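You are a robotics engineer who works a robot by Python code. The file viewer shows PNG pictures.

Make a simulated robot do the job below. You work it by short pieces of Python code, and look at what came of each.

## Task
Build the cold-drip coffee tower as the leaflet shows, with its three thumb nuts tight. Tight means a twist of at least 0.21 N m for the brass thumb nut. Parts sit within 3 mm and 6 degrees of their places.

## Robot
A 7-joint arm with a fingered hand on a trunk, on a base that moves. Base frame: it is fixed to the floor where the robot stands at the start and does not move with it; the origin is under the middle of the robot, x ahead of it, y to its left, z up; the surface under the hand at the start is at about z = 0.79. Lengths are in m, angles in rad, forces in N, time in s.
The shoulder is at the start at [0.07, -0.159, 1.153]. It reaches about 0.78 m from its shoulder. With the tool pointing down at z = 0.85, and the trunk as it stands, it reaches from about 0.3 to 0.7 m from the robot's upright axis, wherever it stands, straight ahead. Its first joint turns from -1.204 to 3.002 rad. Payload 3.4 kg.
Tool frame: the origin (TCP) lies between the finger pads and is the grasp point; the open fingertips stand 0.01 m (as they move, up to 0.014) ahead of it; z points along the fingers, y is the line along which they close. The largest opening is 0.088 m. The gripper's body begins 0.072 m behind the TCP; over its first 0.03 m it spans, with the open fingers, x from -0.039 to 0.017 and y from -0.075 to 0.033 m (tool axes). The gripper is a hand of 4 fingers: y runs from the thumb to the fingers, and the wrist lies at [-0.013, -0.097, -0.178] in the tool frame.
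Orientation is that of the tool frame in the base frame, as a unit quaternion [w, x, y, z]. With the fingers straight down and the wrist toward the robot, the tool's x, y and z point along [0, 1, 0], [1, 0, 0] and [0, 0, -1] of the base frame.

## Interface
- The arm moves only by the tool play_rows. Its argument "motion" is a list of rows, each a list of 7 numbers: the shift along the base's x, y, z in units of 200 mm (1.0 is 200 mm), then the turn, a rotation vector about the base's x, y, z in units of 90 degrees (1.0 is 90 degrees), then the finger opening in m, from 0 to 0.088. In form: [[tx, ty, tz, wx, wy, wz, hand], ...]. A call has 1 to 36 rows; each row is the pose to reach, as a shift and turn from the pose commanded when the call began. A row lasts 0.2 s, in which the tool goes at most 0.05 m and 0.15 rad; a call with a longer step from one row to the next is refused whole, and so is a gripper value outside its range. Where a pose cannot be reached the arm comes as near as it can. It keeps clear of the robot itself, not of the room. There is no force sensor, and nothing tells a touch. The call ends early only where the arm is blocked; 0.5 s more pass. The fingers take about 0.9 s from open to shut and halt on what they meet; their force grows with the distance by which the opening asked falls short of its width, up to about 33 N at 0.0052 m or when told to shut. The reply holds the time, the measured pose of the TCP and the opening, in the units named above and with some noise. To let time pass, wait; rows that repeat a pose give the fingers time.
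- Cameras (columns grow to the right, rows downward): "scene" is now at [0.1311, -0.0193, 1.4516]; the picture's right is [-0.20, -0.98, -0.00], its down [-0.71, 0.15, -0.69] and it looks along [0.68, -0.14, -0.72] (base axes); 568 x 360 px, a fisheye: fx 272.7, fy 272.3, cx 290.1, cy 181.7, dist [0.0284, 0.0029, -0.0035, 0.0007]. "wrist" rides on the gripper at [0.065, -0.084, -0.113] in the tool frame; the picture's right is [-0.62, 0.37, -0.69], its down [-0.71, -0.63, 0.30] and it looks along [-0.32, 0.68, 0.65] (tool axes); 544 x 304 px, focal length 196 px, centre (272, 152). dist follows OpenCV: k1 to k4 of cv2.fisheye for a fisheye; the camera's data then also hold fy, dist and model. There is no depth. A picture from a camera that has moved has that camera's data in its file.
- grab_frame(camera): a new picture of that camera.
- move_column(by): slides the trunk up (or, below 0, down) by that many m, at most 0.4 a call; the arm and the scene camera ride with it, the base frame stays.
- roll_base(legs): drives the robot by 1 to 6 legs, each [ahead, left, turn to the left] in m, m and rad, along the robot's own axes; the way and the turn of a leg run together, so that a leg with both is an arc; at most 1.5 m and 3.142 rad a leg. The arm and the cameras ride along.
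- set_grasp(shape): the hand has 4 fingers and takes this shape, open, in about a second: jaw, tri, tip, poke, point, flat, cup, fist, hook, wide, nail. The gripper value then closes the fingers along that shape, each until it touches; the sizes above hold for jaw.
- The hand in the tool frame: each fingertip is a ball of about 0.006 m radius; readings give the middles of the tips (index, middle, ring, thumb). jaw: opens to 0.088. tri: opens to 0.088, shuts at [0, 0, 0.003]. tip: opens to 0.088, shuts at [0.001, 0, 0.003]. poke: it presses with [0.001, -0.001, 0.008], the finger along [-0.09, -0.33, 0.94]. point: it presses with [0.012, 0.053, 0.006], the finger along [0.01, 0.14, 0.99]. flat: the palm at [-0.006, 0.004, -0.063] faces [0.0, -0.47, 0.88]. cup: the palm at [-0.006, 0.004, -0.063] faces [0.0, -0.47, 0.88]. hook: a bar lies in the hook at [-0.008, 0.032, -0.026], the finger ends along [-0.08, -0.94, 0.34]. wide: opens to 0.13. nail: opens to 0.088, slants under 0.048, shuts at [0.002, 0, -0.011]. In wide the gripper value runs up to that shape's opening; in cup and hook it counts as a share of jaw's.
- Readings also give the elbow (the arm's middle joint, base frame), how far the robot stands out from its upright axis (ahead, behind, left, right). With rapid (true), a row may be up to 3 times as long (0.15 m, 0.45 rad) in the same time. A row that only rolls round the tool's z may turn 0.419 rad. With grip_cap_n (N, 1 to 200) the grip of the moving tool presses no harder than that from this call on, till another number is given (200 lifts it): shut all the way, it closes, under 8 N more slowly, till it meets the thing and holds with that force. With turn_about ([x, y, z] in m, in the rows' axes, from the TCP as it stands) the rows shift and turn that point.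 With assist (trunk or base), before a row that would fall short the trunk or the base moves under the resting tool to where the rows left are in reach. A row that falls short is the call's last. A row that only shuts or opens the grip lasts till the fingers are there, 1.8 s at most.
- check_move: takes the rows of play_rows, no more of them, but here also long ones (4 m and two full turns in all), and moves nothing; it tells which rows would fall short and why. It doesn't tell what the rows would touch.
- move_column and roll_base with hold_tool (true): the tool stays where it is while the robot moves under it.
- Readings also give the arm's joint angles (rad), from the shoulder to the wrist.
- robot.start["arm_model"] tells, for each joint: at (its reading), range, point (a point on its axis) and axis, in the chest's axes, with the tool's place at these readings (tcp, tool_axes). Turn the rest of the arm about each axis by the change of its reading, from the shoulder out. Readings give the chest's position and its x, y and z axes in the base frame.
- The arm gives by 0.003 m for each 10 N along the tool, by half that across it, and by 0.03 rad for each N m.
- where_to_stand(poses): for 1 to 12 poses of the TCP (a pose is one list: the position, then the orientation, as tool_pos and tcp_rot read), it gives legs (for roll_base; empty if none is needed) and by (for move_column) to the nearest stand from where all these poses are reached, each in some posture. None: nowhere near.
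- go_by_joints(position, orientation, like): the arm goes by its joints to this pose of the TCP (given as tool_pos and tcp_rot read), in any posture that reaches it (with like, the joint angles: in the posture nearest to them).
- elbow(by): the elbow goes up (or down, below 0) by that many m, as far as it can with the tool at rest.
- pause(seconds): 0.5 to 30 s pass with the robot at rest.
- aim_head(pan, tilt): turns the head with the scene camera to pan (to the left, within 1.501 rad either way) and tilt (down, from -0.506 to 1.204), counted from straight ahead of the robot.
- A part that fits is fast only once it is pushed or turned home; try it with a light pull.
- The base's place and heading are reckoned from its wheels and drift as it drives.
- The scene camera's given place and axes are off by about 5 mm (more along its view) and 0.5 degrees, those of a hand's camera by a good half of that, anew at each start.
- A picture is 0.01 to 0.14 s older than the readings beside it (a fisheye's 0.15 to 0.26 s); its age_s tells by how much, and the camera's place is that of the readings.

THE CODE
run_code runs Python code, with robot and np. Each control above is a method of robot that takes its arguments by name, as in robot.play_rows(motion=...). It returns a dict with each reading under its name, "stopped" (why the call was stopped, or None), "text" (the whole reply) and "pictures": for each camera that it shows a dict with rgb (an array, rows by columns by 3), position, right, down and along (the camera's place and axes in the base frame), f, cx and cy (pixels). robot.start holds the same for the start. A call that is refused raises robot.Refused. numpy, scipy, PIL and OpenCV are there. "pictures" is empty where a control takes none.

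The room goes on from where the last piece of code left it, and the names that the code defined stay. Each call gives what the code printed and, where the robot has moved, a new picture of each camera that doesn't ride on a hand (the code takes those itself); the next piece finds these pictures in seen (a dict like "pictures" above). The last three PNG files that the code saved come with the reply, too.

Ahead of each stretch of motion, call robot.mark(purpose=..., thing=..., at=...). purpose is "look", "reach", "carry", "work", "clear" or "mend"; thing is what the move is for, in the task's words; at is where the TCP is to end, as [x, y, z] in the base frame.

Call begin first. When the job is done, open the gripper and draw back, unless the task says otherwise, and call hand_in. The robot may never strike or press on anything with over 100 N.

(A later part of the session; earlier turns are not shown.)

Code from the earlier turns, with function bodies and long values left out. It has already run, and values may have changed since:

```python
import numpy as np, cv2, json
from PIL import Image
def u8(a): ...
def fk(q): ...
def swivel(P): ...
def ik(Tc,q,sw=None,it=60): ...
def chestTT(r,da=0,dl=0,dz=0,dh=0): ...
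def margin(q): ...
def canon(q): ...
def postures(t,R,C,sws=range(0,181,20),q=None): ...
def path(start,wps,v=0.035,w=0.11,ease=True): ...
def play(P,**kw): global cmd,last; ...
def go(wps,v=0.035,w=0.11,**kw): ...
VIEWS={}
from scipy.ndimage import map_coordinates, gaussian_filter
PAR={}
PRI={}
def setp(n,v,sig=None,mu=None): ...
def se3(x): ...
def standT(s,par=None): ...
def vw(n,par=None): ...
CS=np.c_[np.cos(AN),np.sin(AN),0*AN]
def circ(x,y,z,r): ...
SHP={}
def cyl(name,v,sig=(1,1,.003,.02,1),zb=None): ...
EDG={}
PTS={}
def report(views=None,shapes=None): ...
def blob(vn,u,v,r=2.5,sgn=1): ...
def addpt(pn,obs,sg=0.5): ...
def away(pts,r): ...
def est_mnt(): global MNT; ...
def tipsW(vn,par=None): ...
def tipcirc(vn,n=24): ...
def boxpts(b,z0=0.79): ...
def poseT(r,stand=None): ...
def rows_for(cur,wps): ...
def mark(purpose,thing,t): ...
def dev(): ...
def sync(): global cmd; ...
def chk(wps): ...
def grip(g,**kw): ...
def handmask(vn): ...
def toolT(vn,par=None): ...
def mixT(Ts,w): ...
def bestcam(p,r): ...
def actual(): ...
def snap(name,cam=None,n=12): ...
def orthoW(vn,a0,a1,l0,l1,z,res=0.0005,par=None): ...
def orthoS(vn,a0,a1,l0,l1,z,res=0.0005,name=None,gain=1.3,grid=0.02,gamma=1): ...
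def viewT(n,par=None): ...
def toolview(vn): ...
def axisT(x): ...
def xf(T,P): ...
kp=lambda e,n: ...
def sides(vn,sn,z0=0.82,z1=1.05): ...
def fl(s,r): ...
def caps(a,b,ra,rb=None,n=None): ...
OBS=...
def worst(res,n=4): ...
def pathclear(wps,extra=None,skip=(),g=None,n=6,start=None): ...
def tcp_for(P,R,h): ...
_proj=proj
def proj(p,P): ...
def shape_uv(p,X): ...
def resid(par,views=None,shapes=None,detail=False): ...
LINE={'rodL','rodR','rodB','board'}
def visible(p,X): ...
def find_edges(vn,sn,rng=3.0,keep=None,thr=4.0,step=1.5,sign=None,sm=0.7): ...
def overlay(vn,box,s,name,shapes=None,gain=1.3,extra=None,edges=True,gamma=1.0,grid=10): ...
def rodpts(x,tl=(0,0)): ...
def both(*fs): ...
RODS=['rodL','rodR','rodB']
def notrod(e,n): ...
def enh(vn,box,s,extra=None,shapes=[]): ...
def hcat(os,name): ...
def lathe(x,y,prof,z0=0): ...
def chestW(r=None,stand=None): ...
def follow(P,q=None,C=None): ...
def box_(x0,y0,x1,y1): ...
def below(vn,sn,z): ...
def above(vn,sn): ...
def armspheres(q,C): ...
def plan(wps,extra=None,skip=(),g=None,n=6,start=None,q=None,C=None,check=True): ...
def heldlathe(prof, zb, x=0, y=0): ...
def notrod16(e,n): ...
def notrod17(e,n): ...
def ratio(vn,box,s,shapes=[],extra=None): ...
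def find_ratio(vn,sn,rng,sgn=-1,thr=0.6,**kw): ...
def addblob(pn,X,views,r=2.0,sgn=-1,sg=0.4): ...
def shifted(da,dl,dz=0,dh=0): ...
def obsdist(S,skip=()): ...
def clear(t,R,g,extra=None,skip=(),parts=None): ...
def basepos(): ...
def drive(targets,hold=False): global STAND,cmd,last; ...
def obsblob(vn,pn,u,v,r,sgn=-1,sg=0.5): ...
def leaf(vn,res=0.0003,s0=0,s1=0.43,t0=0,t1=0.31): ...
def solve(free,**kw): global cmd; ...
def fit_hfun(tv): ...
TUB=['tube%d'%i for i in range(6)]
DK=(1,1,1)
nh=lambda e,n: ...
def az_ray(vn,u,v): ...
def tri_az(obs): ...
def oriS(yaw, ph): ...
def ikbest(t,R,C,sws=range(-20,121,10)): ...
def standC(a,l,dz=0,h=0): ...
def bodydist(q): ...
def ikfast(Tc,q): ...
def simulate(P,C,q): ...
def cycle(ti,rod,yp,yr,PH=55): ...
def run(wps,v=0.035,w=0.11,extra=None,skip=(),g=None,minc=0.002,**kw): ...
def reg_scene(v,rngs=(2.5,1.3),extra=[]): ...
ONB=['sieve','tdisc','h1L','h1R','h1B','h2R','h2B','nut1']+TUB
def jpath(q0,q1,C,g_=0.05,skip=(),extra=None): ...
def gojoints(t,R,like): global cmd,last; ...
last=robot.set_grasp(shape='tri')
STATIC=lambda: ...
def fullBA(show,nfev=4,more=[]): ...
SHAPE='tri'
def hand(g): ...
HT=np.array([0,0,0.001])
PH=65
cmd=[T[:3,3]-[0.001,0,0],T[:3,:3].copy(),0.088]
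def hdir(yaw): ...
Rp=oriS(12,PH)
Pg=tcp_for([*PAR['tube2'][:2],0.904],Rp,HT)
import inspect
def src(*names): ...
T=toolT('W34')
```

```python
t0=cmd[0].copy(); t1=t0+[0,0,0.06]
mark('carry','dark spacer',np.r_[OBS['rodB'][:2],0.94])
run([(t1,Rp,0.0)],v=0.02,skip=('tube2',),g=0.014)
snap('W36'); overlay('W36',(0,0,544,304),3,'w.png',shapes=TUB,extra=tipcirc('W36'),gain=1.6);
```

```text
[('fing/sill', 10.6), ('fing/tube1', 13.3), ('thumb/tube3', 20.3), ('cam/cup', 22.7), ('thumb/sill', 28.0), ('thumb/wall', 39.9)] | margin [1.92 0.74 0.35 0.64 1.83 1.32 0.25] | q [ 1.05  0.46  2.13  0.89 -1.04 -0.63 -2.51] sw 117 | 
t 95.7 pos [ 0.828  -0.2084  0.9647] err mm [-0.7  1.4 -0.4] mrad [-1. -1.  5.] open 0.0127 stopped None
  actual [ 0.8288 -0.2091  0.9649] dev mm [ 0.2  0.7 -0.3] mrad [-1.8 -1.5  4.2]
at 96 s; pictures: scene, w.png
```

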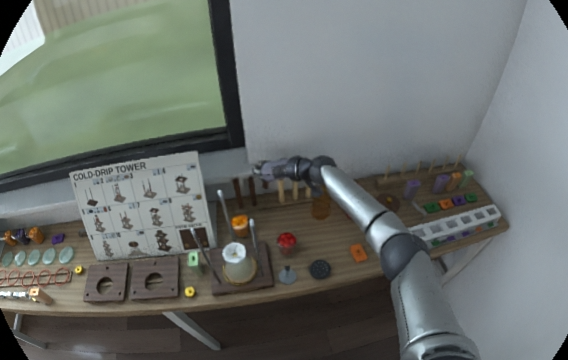

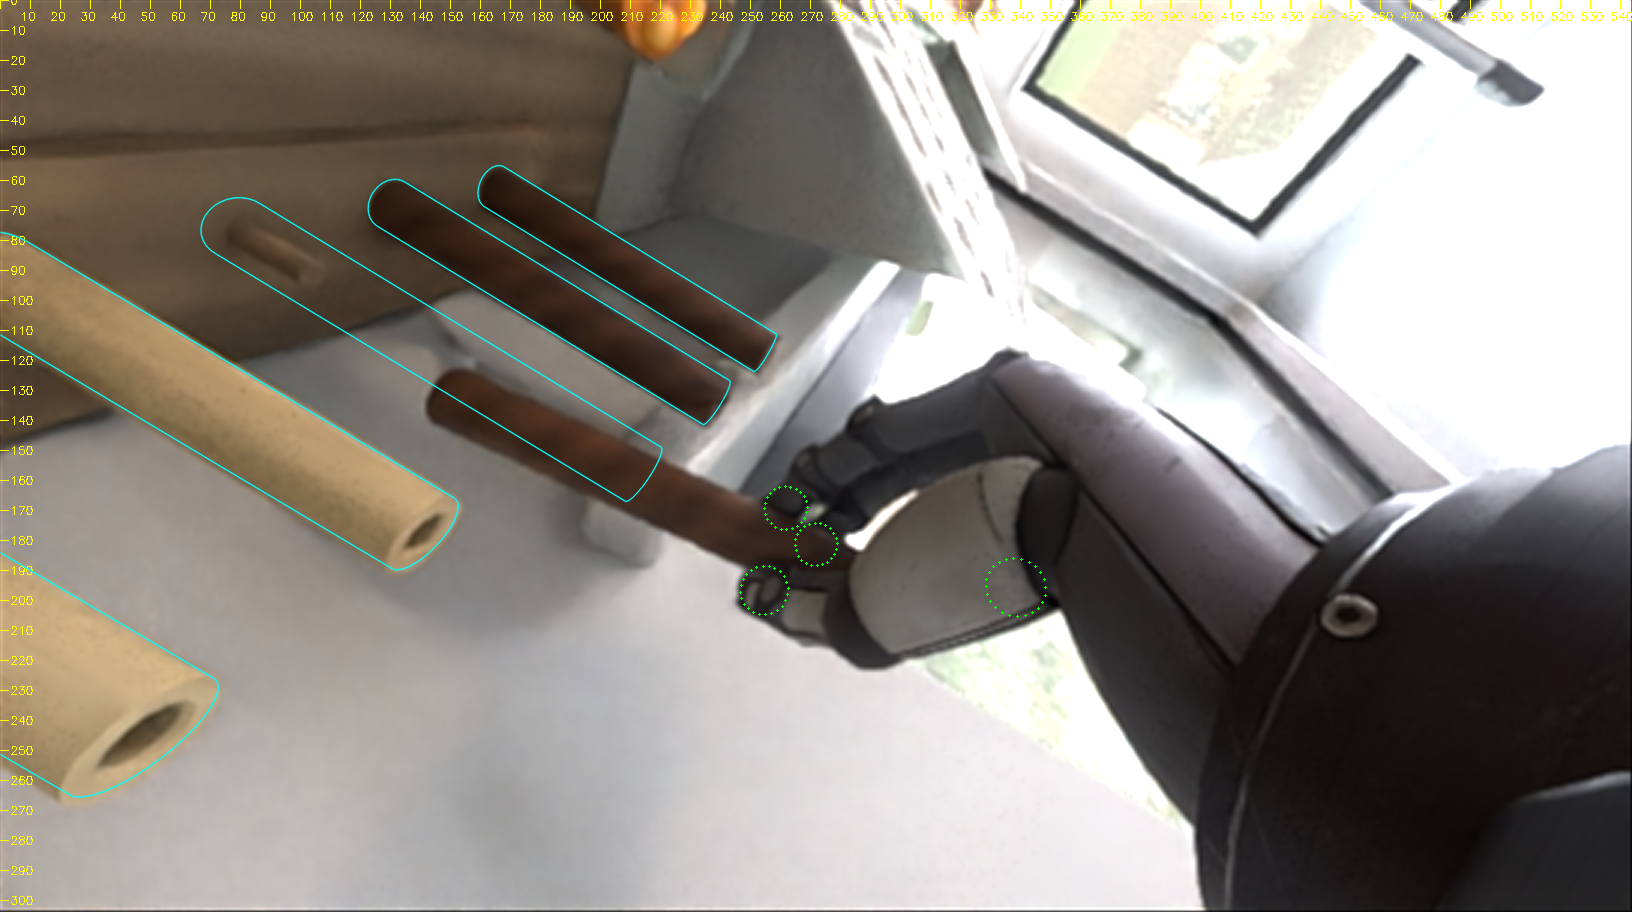

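```python
print(last['fingertips'])
def tubeT(x):  # x: tool x,y,z of a point on the axis (grip), pitch about tool y (deg), roll (deg), length below
    pass
def heldtube_pts(x,L=0.1238,r=0.0085):
    # x = [fwd offset, y offset, distance to bottom, pitch(rad, like ph), side tilt(rad)]
    f,y,db,ph,sd=x
    dn=np.array([np.sin(ph)*np.cos(sd),np.sin(sd),np.cos(ph)*np.cos(sd)]); fw=np.array([-np.cos(ph),0,np.sin(ph)]); e2=np.cross(dn,fw)
    c=f*fw+y*e2*np.sign(e2[1]); ring=r*(np.outer(CS[:,0],fw)+np.outer(CS[:,1],e2))
    return c,dn,np.r_[c+dn*db+ring,c+dn*(db-L)+ring]
HL=0.1238
setp('ht',[0.001,0,0.107,np.radians(75),0],[.002,.0007,.004,.5,.2])
SHP['ht']=(['ht'],lambda par:heldtube_pts(par['ht'],HL)[2]); LINE.add('ht')
tv=toolview('W36')
PTS.pop((tv,'x'),None)
os_=[]
for ph in (75,85,90):
    PAR['ht'][3]=np.radians(ph); os_.append(overlay(tv,(130,100,300,220),3.8,None,shapes=['ht'],gain=1.6))
hcat(os_,'w.png')
```

```text
[[0.0062, 0.0123, 0.0028], [-0.0077, 0.0108, 0.0023], [-0.0217, -0.0045, -0.0544], [0.0002, -0.0122, 0.0019]]
at 96 s; pictures: w.png
```

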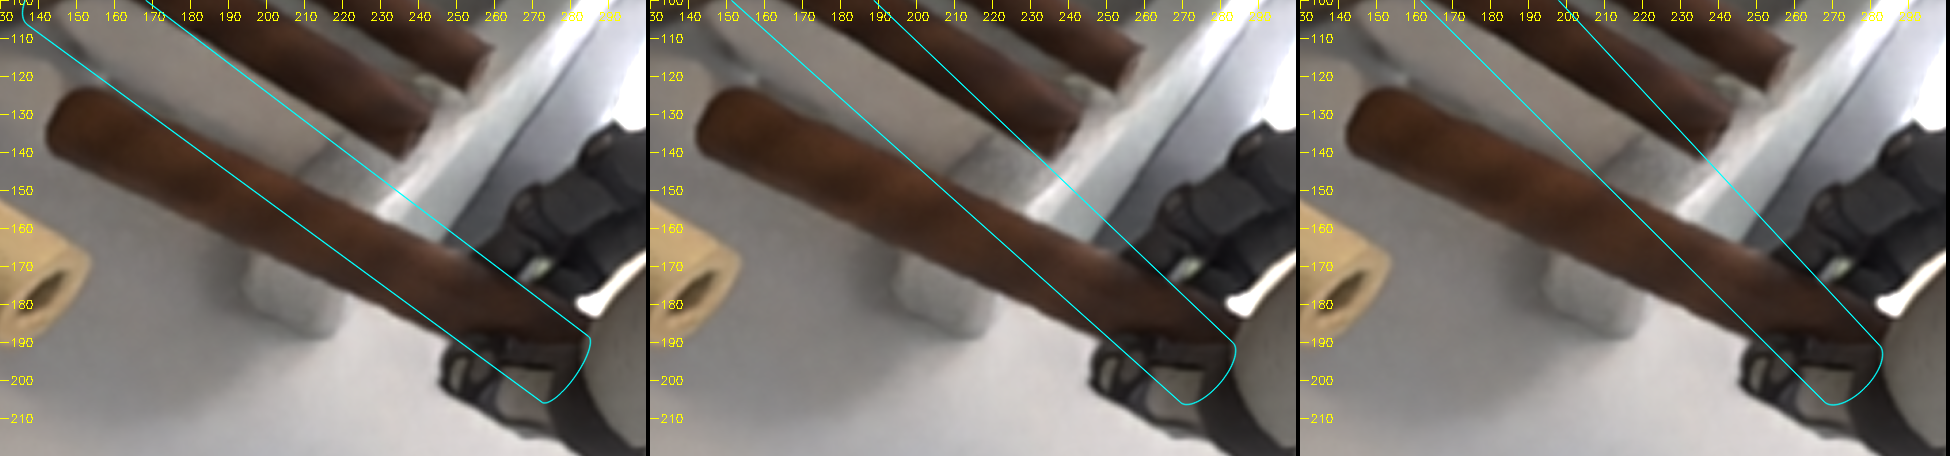

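```python
PAR['ht'][3]=np.radians(55); PRI['ht'][0][3]=np.radians(55)
for rng in (6,3,1.5):
    find_edges(tv,'ht',rng,sign=DK,thr=6,keep=lambda e,n:e[:,0]<243); solve(['ht'],views=[tv],show=rng<2)
print(np.degrees(PAR['ht'][3:])); report(views=[tv])
c,dn,_=heldtube_pts(PAR['ht']); T=toolT('W36'); print(xf(T,c+dn*PAR['ht'][2]),T[:3,:3]@dn)
overlay(tv,(130,100,310,230),9,'w.png',shapes=['ht'],gain=1.8,extra=np.array(last['fingertips']));
```

```text
ht [ 1.0000e-04  1.0000e-04  1.0220e-01  1.0025e+00 -4.1100e-02] sd [ 0.9  0.6  1.4 20.9 13.6]
cost 6 n 160
[57.43730087 -2.35302165]
('T36', 'ht') 155 mean 0.02 mad 0.13; 
[ 0.8430621  -0.21036418  0.86364868] [ 0.13869867 -0.01406388 -0.99023476]
at 96 s; pictures: w.png
```

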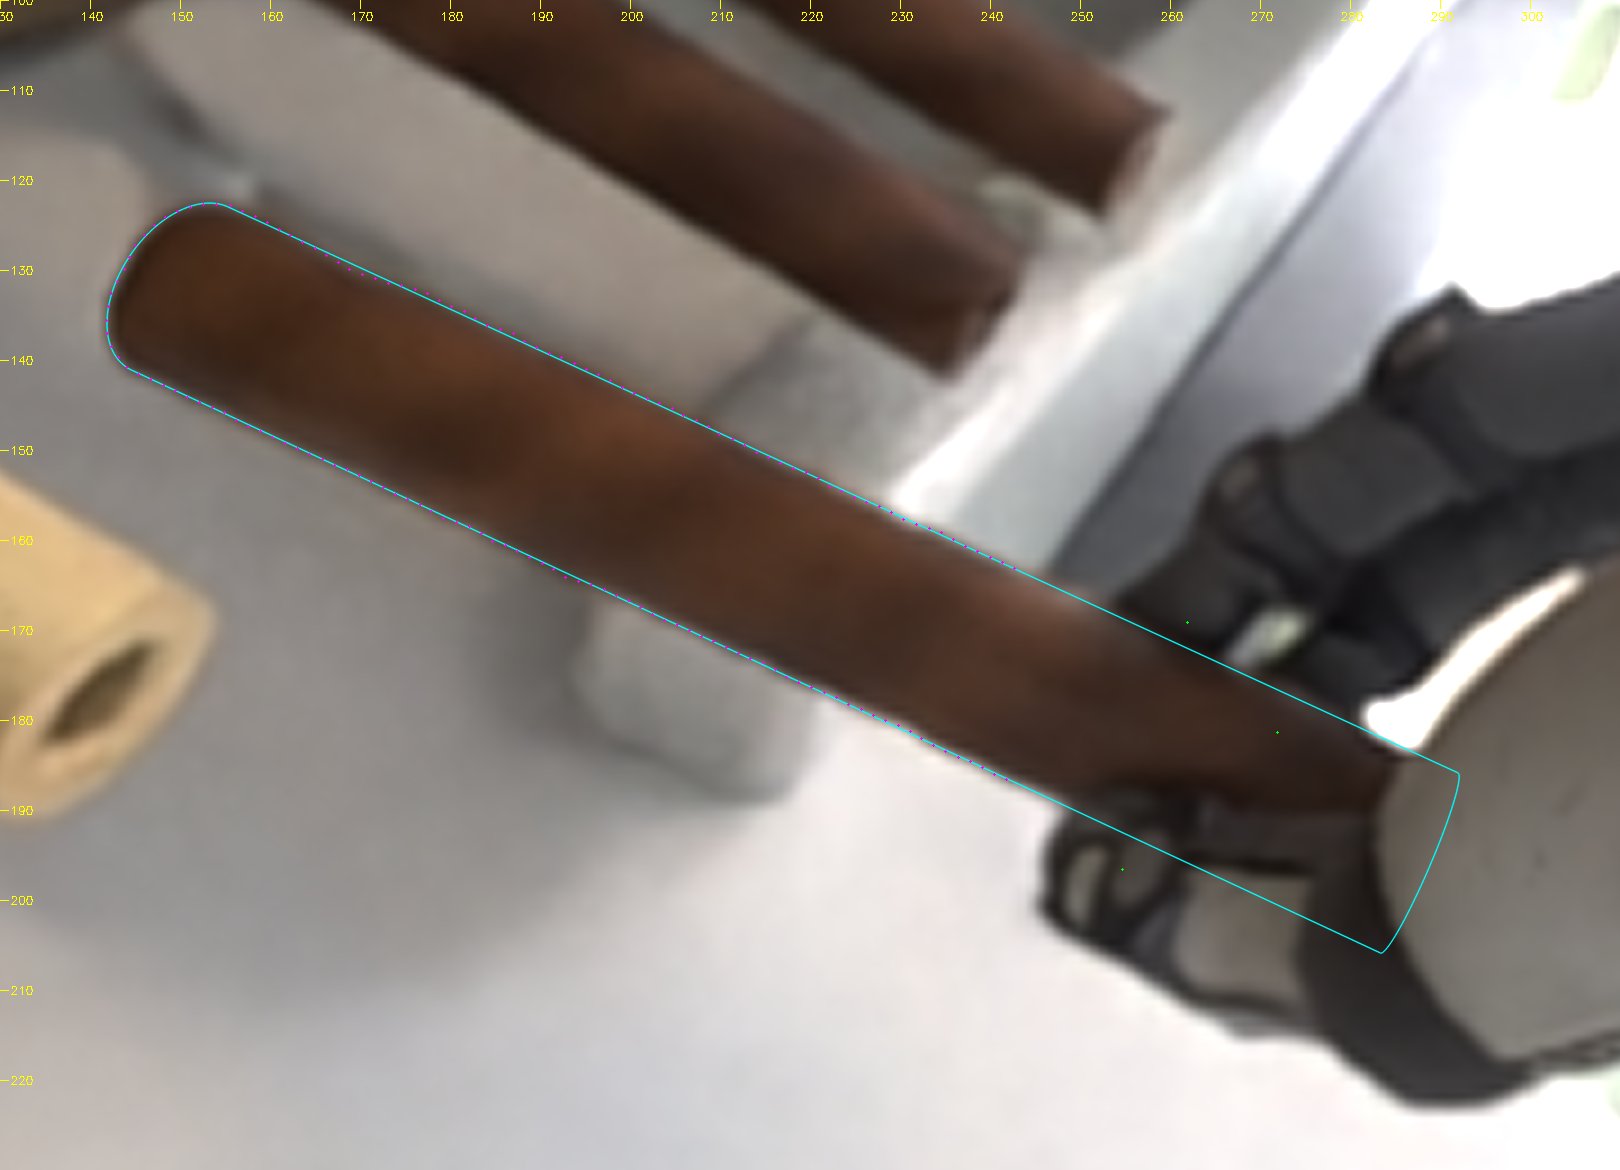

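```python
snap('S36')
def hshape(k,name='ht',fn=None):
    fn=fn or (lambda par:heldtube_pts(par['ht'],HL)[2])
    sn='%s@%d'%(name,k); SHP[sn]=([name],lambda par,k=k:xf(toolT('W%d'%k,par),fn(par))); LINE.add(sn); return sn
sn=hshape(36)
c=proj(vw('S36'),xf(toolT('W36'),[0.05,0,0.03])).astype(int)
o1=overlay('S36',(c[0]-40,c[1]-30,c[0]+30,c[1]+30),13,None,shapes=[sn,'tube0','tube1'],gain=1.8)
o2=overlay('S36',(c[0]-40,c[1]-30,c[0]+30,c[1]+30),13,None,shapes=[],gain=1.8)
hcat([o1,o2],'w.png')
def heldsph(x=None):
    c,dn,_=heldtube_pts(PAR['ht'] if x is None else x); db=PAR['ht'][2]
    return np.array([np.r_[c+dn*s,0.0085] for s in np.linspace(db-HL+0.005,db-0.0085,14)])
Rr=oriS(48,56)
wps=[(np.array([0.80,-0.213,1.01]),oriS(16,60),0.0),(np.array([0.73,-0.18,1.15]),oriS(34,57),0.0),(np.r_[OBS['rodB'][:2],1.185],Rr,0.0)]
plan(wps,extra=heldsph(),skip=('tube2',),g=0.014)
plan(wps+[(np.r_[OBS['rodB'][:2],0.925],Rr,0.0)],skip=('tube2','rodB'),g=0.014)
```

```text
[('held/rodB', 12.9), ('held/sill', 16.3), ('held/tube3', 25.5), ('held/tube1', 30.3), ('held/wall', 33.9), ('fing/sill', 35.0)] | margin [1.53 0.87 0.43 0.88 1.74 0.85 0.54] | q [ 1.43  0.57  2.07  1.43 -0.99 -1.15 -1.98] sw 113 | every row is in reach
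[('fing/car', 13.5), ('palm/rodR', 27.0), ('fing/sill', 35.1), ('thumb/car', 37.8), ('fing/rodR', 38.1), ('thumb/rodR', 41.2)] | margin [1.53 0.87 0.43 0.88 1.74 0.86 0.51] | q [ 0.96  0.53  1.99  1.29 -1.04 -0.95 -2.49] sw 112 | every row is in reach
at 96 s; pictures: scene, w.png
```

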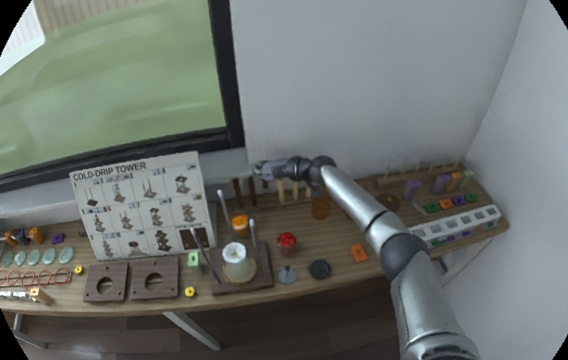

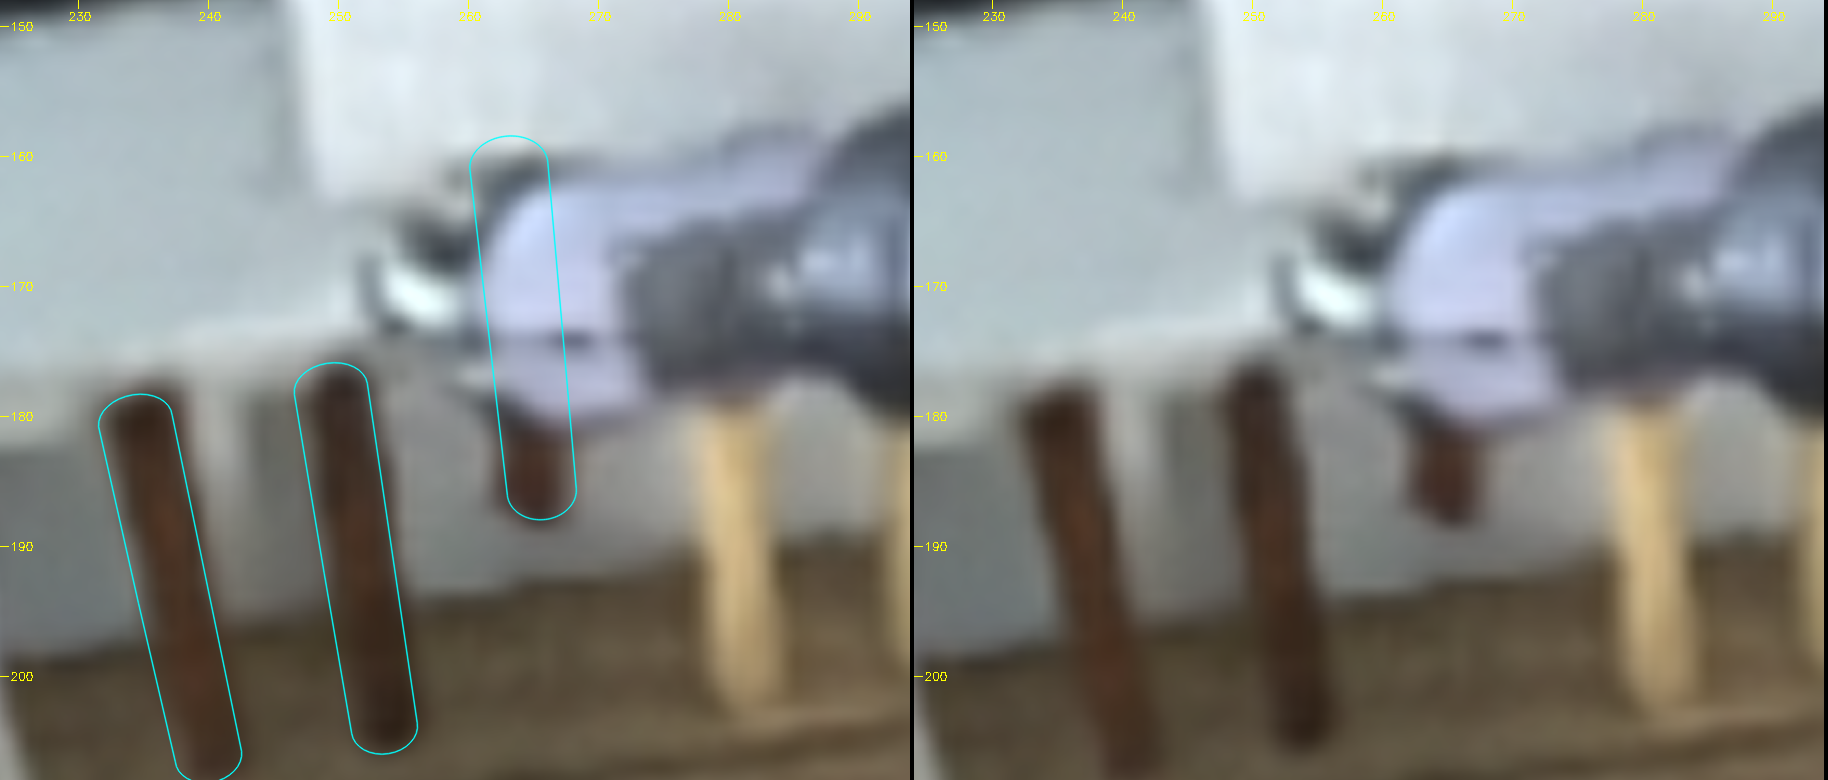

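```python
for n in RODS: PAR[n][:2]=OBS[n][:2]; PAR[n][3]=1.069
lst=[]
for vn,p in VIEWS.items():
    if vn[0]!='W': continue
    v=vw(vn)
    for n in RODS:
        X=np.array([[*OBS[n][:2],1.069]]); 
        if not visible(v,X)[0]: continue
        u=proj(v,X[0]); d=np.linalg.norm(X[0]-v['position'])
        if 5<u[0]<539 and 5<u[1]<299: lst.append((round(d,3),vn,n,u.round(0)))
lst.sort(key=lambda x:x[0]); print(lst)
os_=[]
for d,vn,n,u in lst[:12]:
    w=int(max(14,0.022*196/d)); u=u.astype(int); x0=int(np.clip(u[0]-w,0,544-2*w)); y0=int(np.clip(u[1]-w,0,304-2*w))
    o=overlay(vn,(x0,y0,x0+2*w,y0+2*w),480/(2*w),None,shapes=[n],gain=1.1); o=cv2.resize(o,(480,480)); cv2.putText(o,'%s %s %.2f'%(vn,n,d),(100,470),0,0.7,(255,0,0),2); os_.append(o)
while len(os_)%4: os_.append(os_[0]*0)
Image.fromarray(np.vstack([np.hstack(os_[i:i+4]) for i in range(0,len(os_),4)])).save('w.png')
```

```text
[(np.float64(0.178), 'W29', 'rodR', array([504., 148.])), (np.float64(0.181), 'W25', 'rodR', array([512., 130.])), (np.float64(0.207), 'W20', 'rodR', array([502., 100.])), (np.float64(0.264), 'W36', 'rodB', array([508.,  32.])), (np.float64(0.292), 'W31', 'rodB', array([417.,  96.])), (np.float64(0.294), 'W32', 'rodB', array([533.,  88.])), (np.float64(0.294), 'W33', 'rodB', array([533.,  88.])), (np.float64(0.356), 'W31', 'rodL', array([452.,  14.])), (np.float64(0.429), 'W21', 'rodL', array([535., 243.])), (np.float64(0.52), 'W21', 'rodB', array([508., 202.]))]
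at 96 s; pictures: w.png
```

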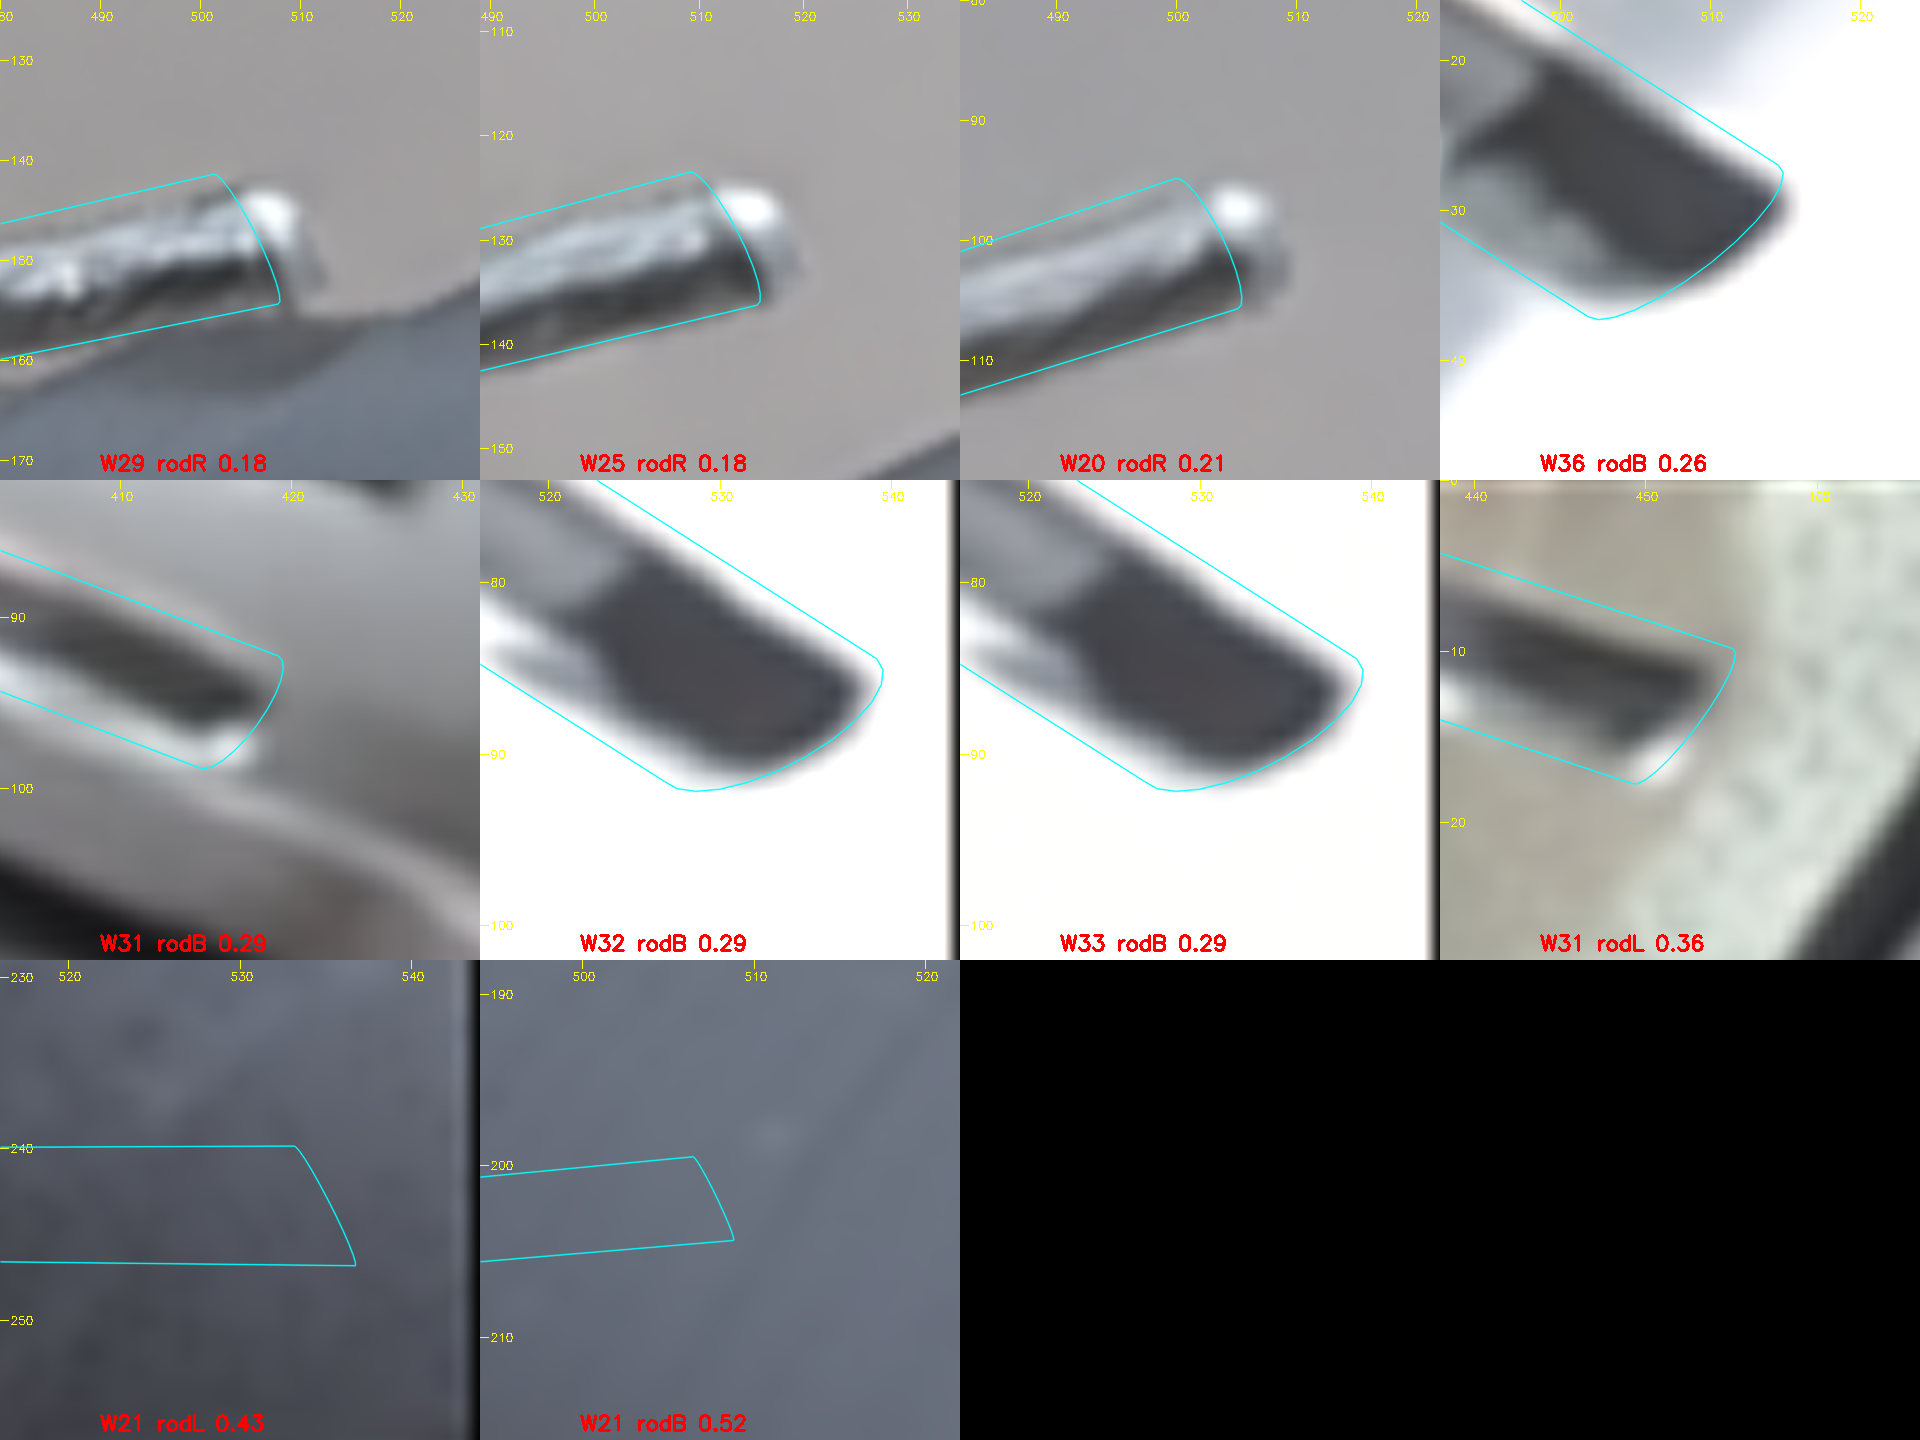

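```python
del OBS['tube2']; ONB.remove('tube2')
Rr=oriS(48,56)
wps=[(np.array([0.80,-0.213,1.01]),oriS(16,60),0.0),(np.array([0.73,-0.18,1.15]),oriS(34,57),0.0),(np.r_[OBS['rodB'][:2],1.187],Rr,0.0)]
run(wps,extra=heldsph(),g=0.014)
snap('W37'); snap('S37'); tv=toolview('W37'); sn=hshape(37); print(last['fingertips'])
o1=overlay('W37',(60,60,310,240),4,None,shapes=[sn]+RODS,gain=1.3)
c=proj(vw('S37'),np.r_[OBS['rodB'][:2],1.08]).astype(int)
o2=overlay('S37',(c[0]-40,c[1]-45,c[0]+40,c[1]+35),11,None,shapes=[sn]+RODS,gain=1.3)
hcat([o1,o2],'w.png')
```

```text
[('held/rodB', 14.9), ('held/sill', 16.3), ('held/tube3', 25.5), ('held/tube1', 30.3), ('held/wall', 33.9), ('fing/sill', 35.0)] | margin [1.53 0.87 0.43 0.88 1.74 0.85 0.54] | q [ 1.44  0.57  2.07  1.43 -0.99 -1.15 -1.98] sw 113 | 
t 98.5 pos [ 0.6586 -0.0927  1.1878] err mm [-0.4 -0.5  0.8] mrad [ 5. -3.  4.] open 0.0126 stopped None
  actual [ 0.6596 -0.0923  1.1879] dev mm [ 0.6 -0.1  0.9] mrad [ 3.6 -2.3  2.8]
[[0.0085, 0.0107, 0.0026], [-0.0077, 0.0108, 0.0023], [-0.0217, -0.0045, -0.0544], [0.0002, -0.0122, 0.0019]]
at 98 s; pictures: scene, w.png
```

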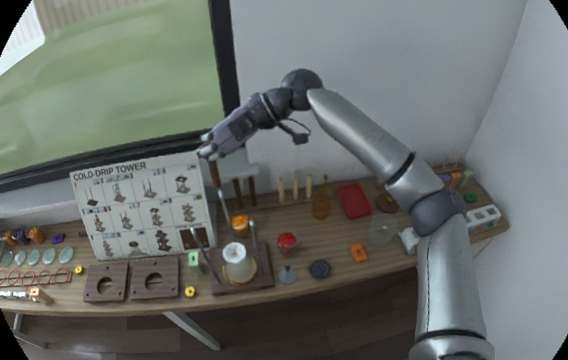

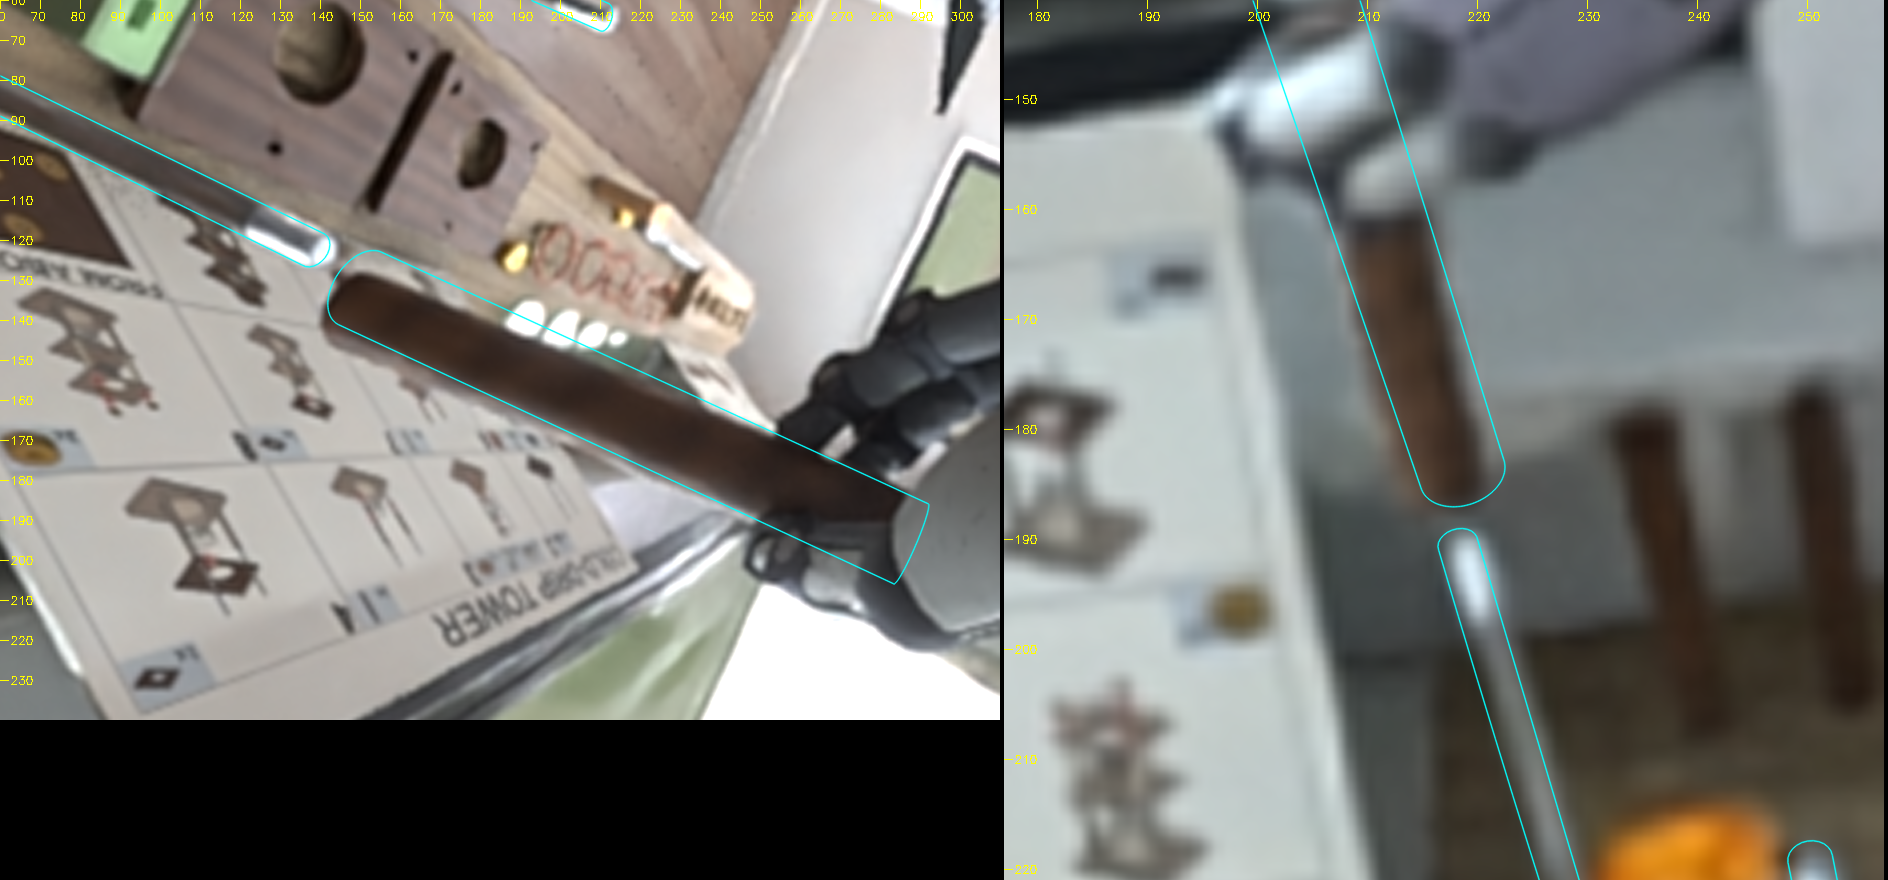

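```python
PAR['ht'][3]=np.radians(53); PAR['ht'][2]=0.107; PRI['ht'][0][3]=np.radians(53); PRI['ht'][1][2]=0.002
for k in list(EDG):
    if k[1].startswith('ht'): del EDG[k]
for rng in (4,2.5,1.3):
    find_edges('T37','ht',rng,sign=DK,thr=6,keep=lambda e,n:e[:,0]<243)
    solve(['ht'],views=['T37'],show=False)
print(PAR['ht'],np.degrees(PAR['ht'][3:]))
o1=overlay('W37',(100,95,200,170),10,None,shapes=[sn]+RODS,gain=1.0)
o2=overlay('S37',(200,160,240,205),18,None,shapes=[sn]+RODS,gain=1.3)
hcat([o1,o2],'w.png')
o1=overlay('W37',(100,95,200,170),10,None,shapes=[],gain=1.0)
o2=overlay('S37',(200,160,240,205),18,None,shapes=[],gain=1.3)
hcat([o1,o2],'w2.png')
overlay('W37',(0,0,544,304),3,'w3.png',shapes=[sn]+RODS,gain=1.1);
```

```text
[-1.32391135e-04  4.90192288e-04  1.06443061e-01  9.16242773e-01
 -4.20502660e-02] [52.49684393 -2.40930277]
at 98 s; pictures: w.png, w2.png, w3.png
```

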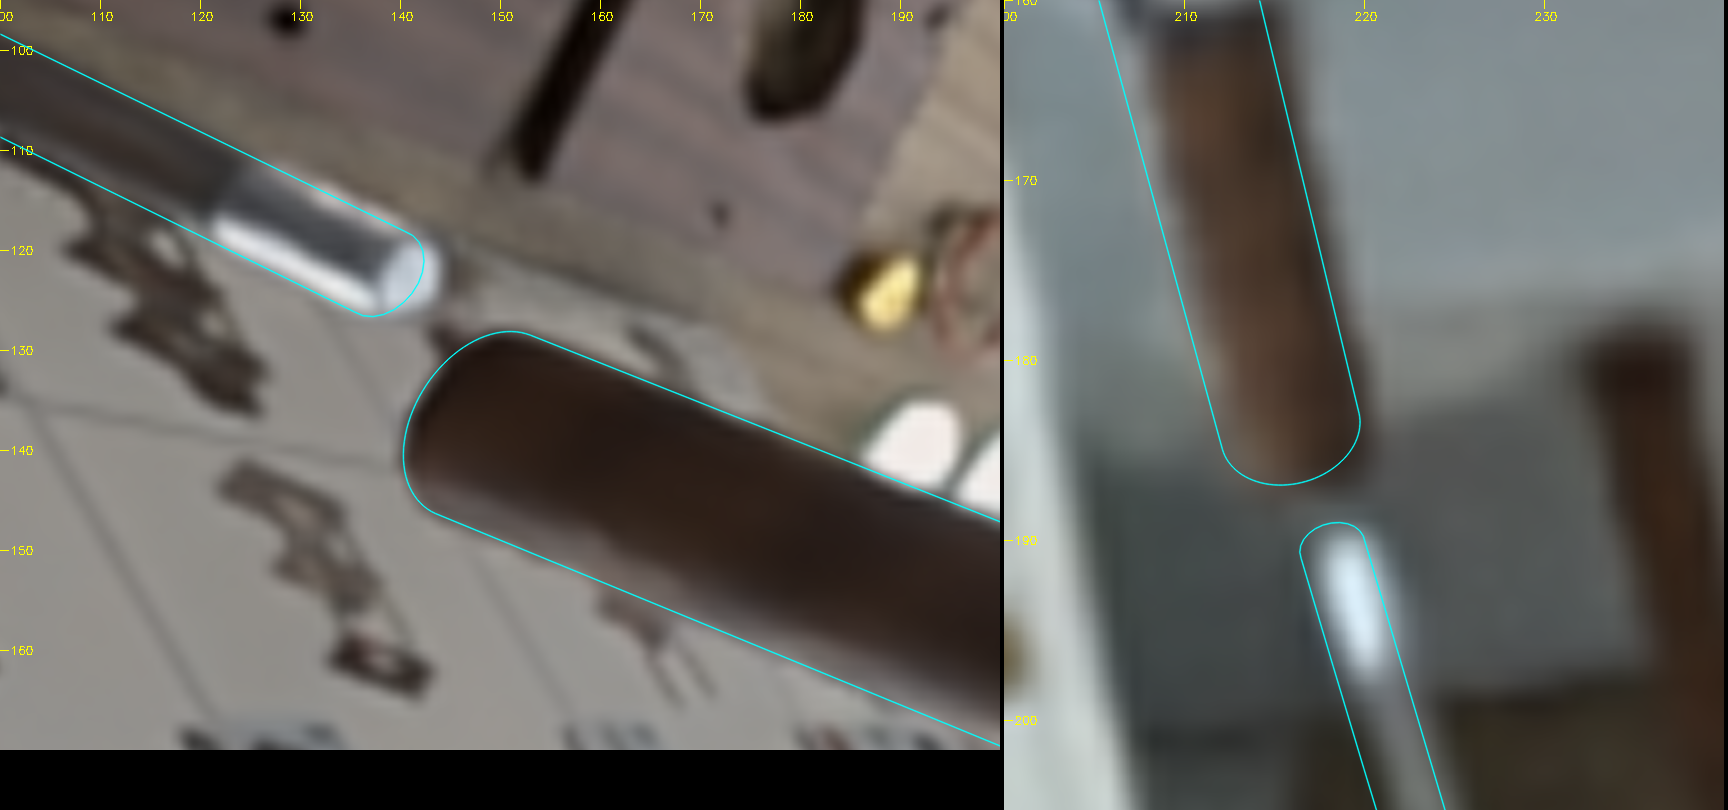

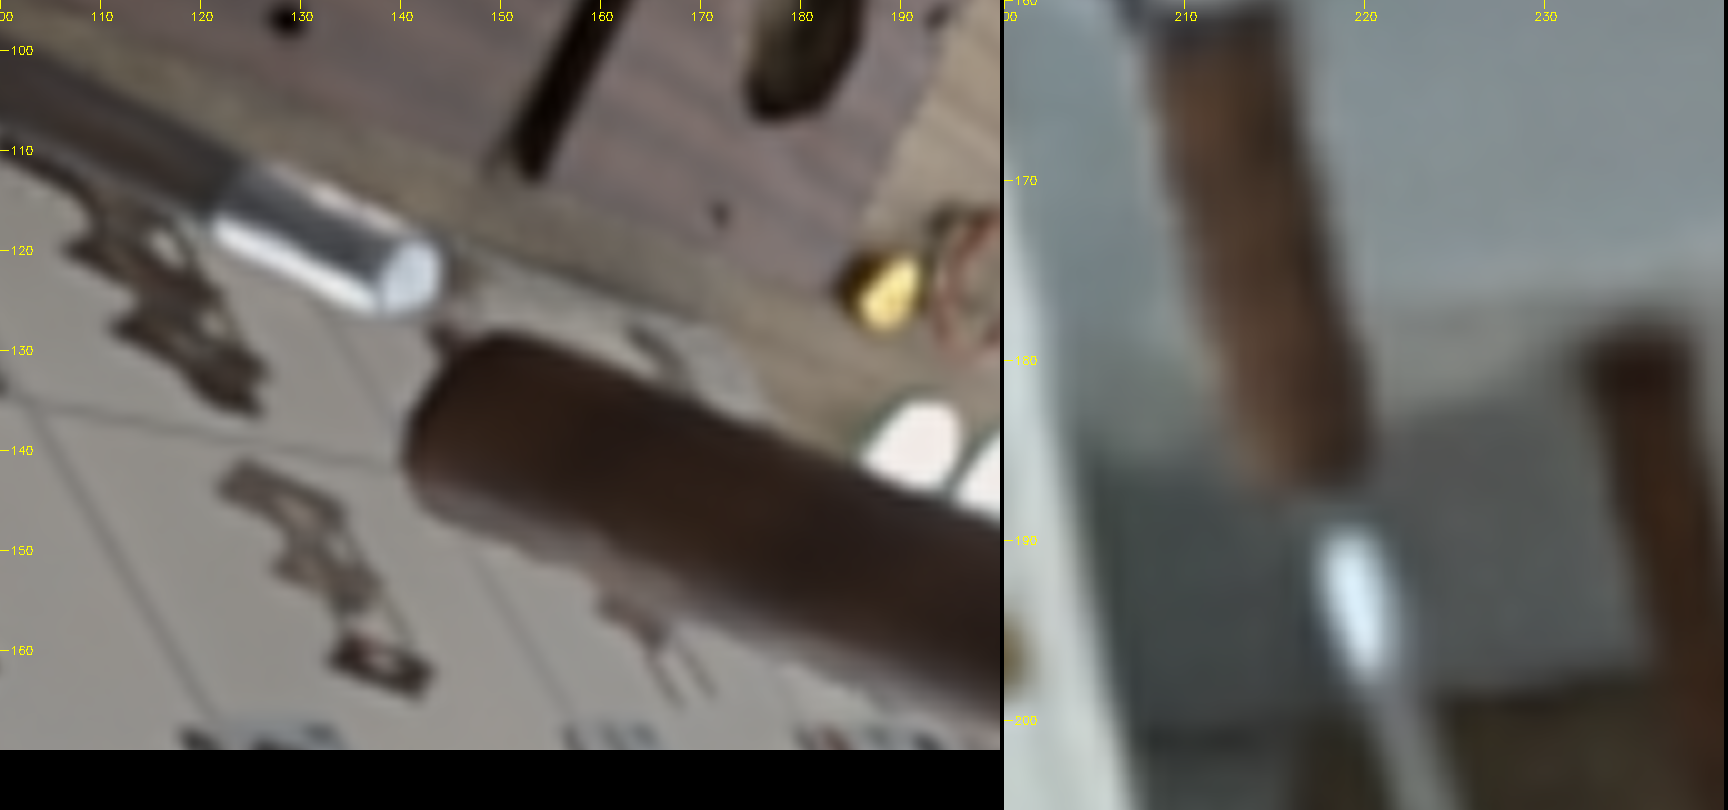

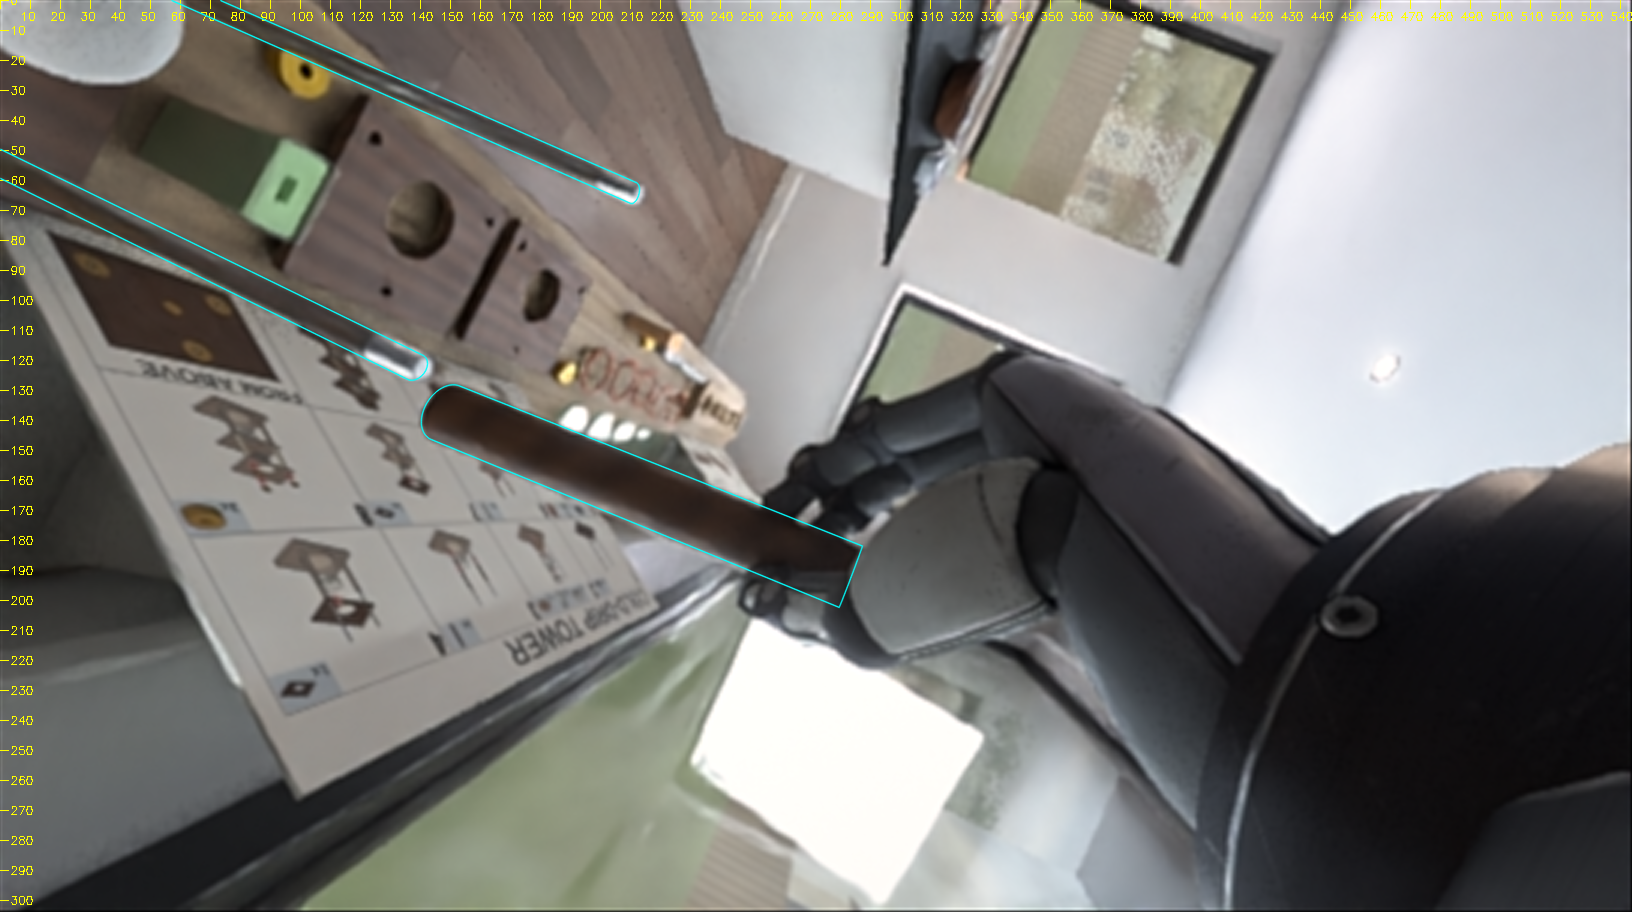

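```python
def strip(vn,xy,z0,z1,w=0.010,dz=0.0005,dx=0.0002):
    p=vw(vn); d=np.r_[xy,0]-p['position']; d[2]=0; dist=np.linalg.norm(d); d/=dist; e=np.array([d[1],-d[0],0])  # to the right as seen
    zs=np.arange(z1,z0,-dz); xs=np.arange(-w,w+1e-9,dx)
    X=np.r_[xy,0]+xs[None,:,None]*e+zs[:,None,None]*np.array([0,0,1.]); Xf=X.reshape(-1,3)
    uv=_proj(p,Xf); Hh,Ww=p['rgb'].shape[:2]; ok=(((Xf-p['position'])@p['along'])>0.02)&(uv[:,0]>1)&(uv[:,0]<Ww-2)&(uv[:,1]>1)&(uv[:,1]<Hh-2)
    im=np.stack([map_coordinates(p['rgb'][...,k],[uv[:,1],uv[:,0]],order=3,mode='nearest') for k in range(3)],-1)*ok[:,None]
    return im.reshape(len(zs),len(xs),3),ok.reshape(len(zs),len(xs)),np.degrees(np.arctan2(d[1],d[0])),dist
def strips(items,name,z0=0.82,z1=1.085,r=0.004,w=0.010):
    os_=[]
    for vn,n in items:
        im,ok,az,dist=strip(vn,PAR[n][:2],z0,z1,w=w); o=u8(255*np.clip(im/255,0,1)**0.75).copy()
        for x in(-r,r): o[::6,int(round((x+w)/0.0002))]=(0,255,255)
        o[int((z1-PAR[n][3])/0.0005),::3]=(255,255,0)
        o=np.pad(o,((45,0),(0,0),(0,0))); cv2.putText(o,vn+' '+n[-1],(2,14),0,0.5,(255,255,0),1); cv2.putText(o,'%.0f %.2f'%(az,dist),(2,34),0,0.5,(255,255,0),1); os_.append(np.pad(o,((0,0),(0,3),(0,0))))
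    rows=[os_[i:i+18] for i in range(0,len(os_),18)]; W=max(sum(o.shape[1] for o in r_) for r_ in rows)
    Image.fromarray(np.vstack([np.pad(np.hstack(r_),((0,0),(0,W-sum(o.shape[1] for o in r_)),(0,0))) for r_ in rows])).save(name)
for n in RODS:
    it=[]
    for vn in VIEWS:
        if vn[0]!='W' or vn=='W33': continue
        im,ok,az,dist=strip(vn,PAR[n][:2],0.82,1.07,dz=0.01,dx=0.005)
        if ok.mean()>0.3 and dist<0.33: it.append((vn,n))
    print(n,[i[0] for i in it]); strips(it,'r_%s.png'%n)
```

```text
rodL ['W11', 'W12', 'W13', 'W16', 'W17', 'W18', 'W19', 'W20', 'W25', 'W26', 'W27', 'W28', 'W29', 'W37']
rodR ['W0', 'W11', 'W12', 'W13', 'W16', 'W17', 'W18', 'W19', 'W20', 'W25', 'W26', 'W27', 'W28', 'W29']
rodB ['W11', 'W12', 'W13', 'W16', 'W17', 'W18', 'W19', 'W20', 'W25', 'W26', 'W27', 'W28', 'W29', 'W31', 'W32', 'W37']
at 98 s; pictures: r_rodL.png, r_rodR.png, r_rodB.png
```

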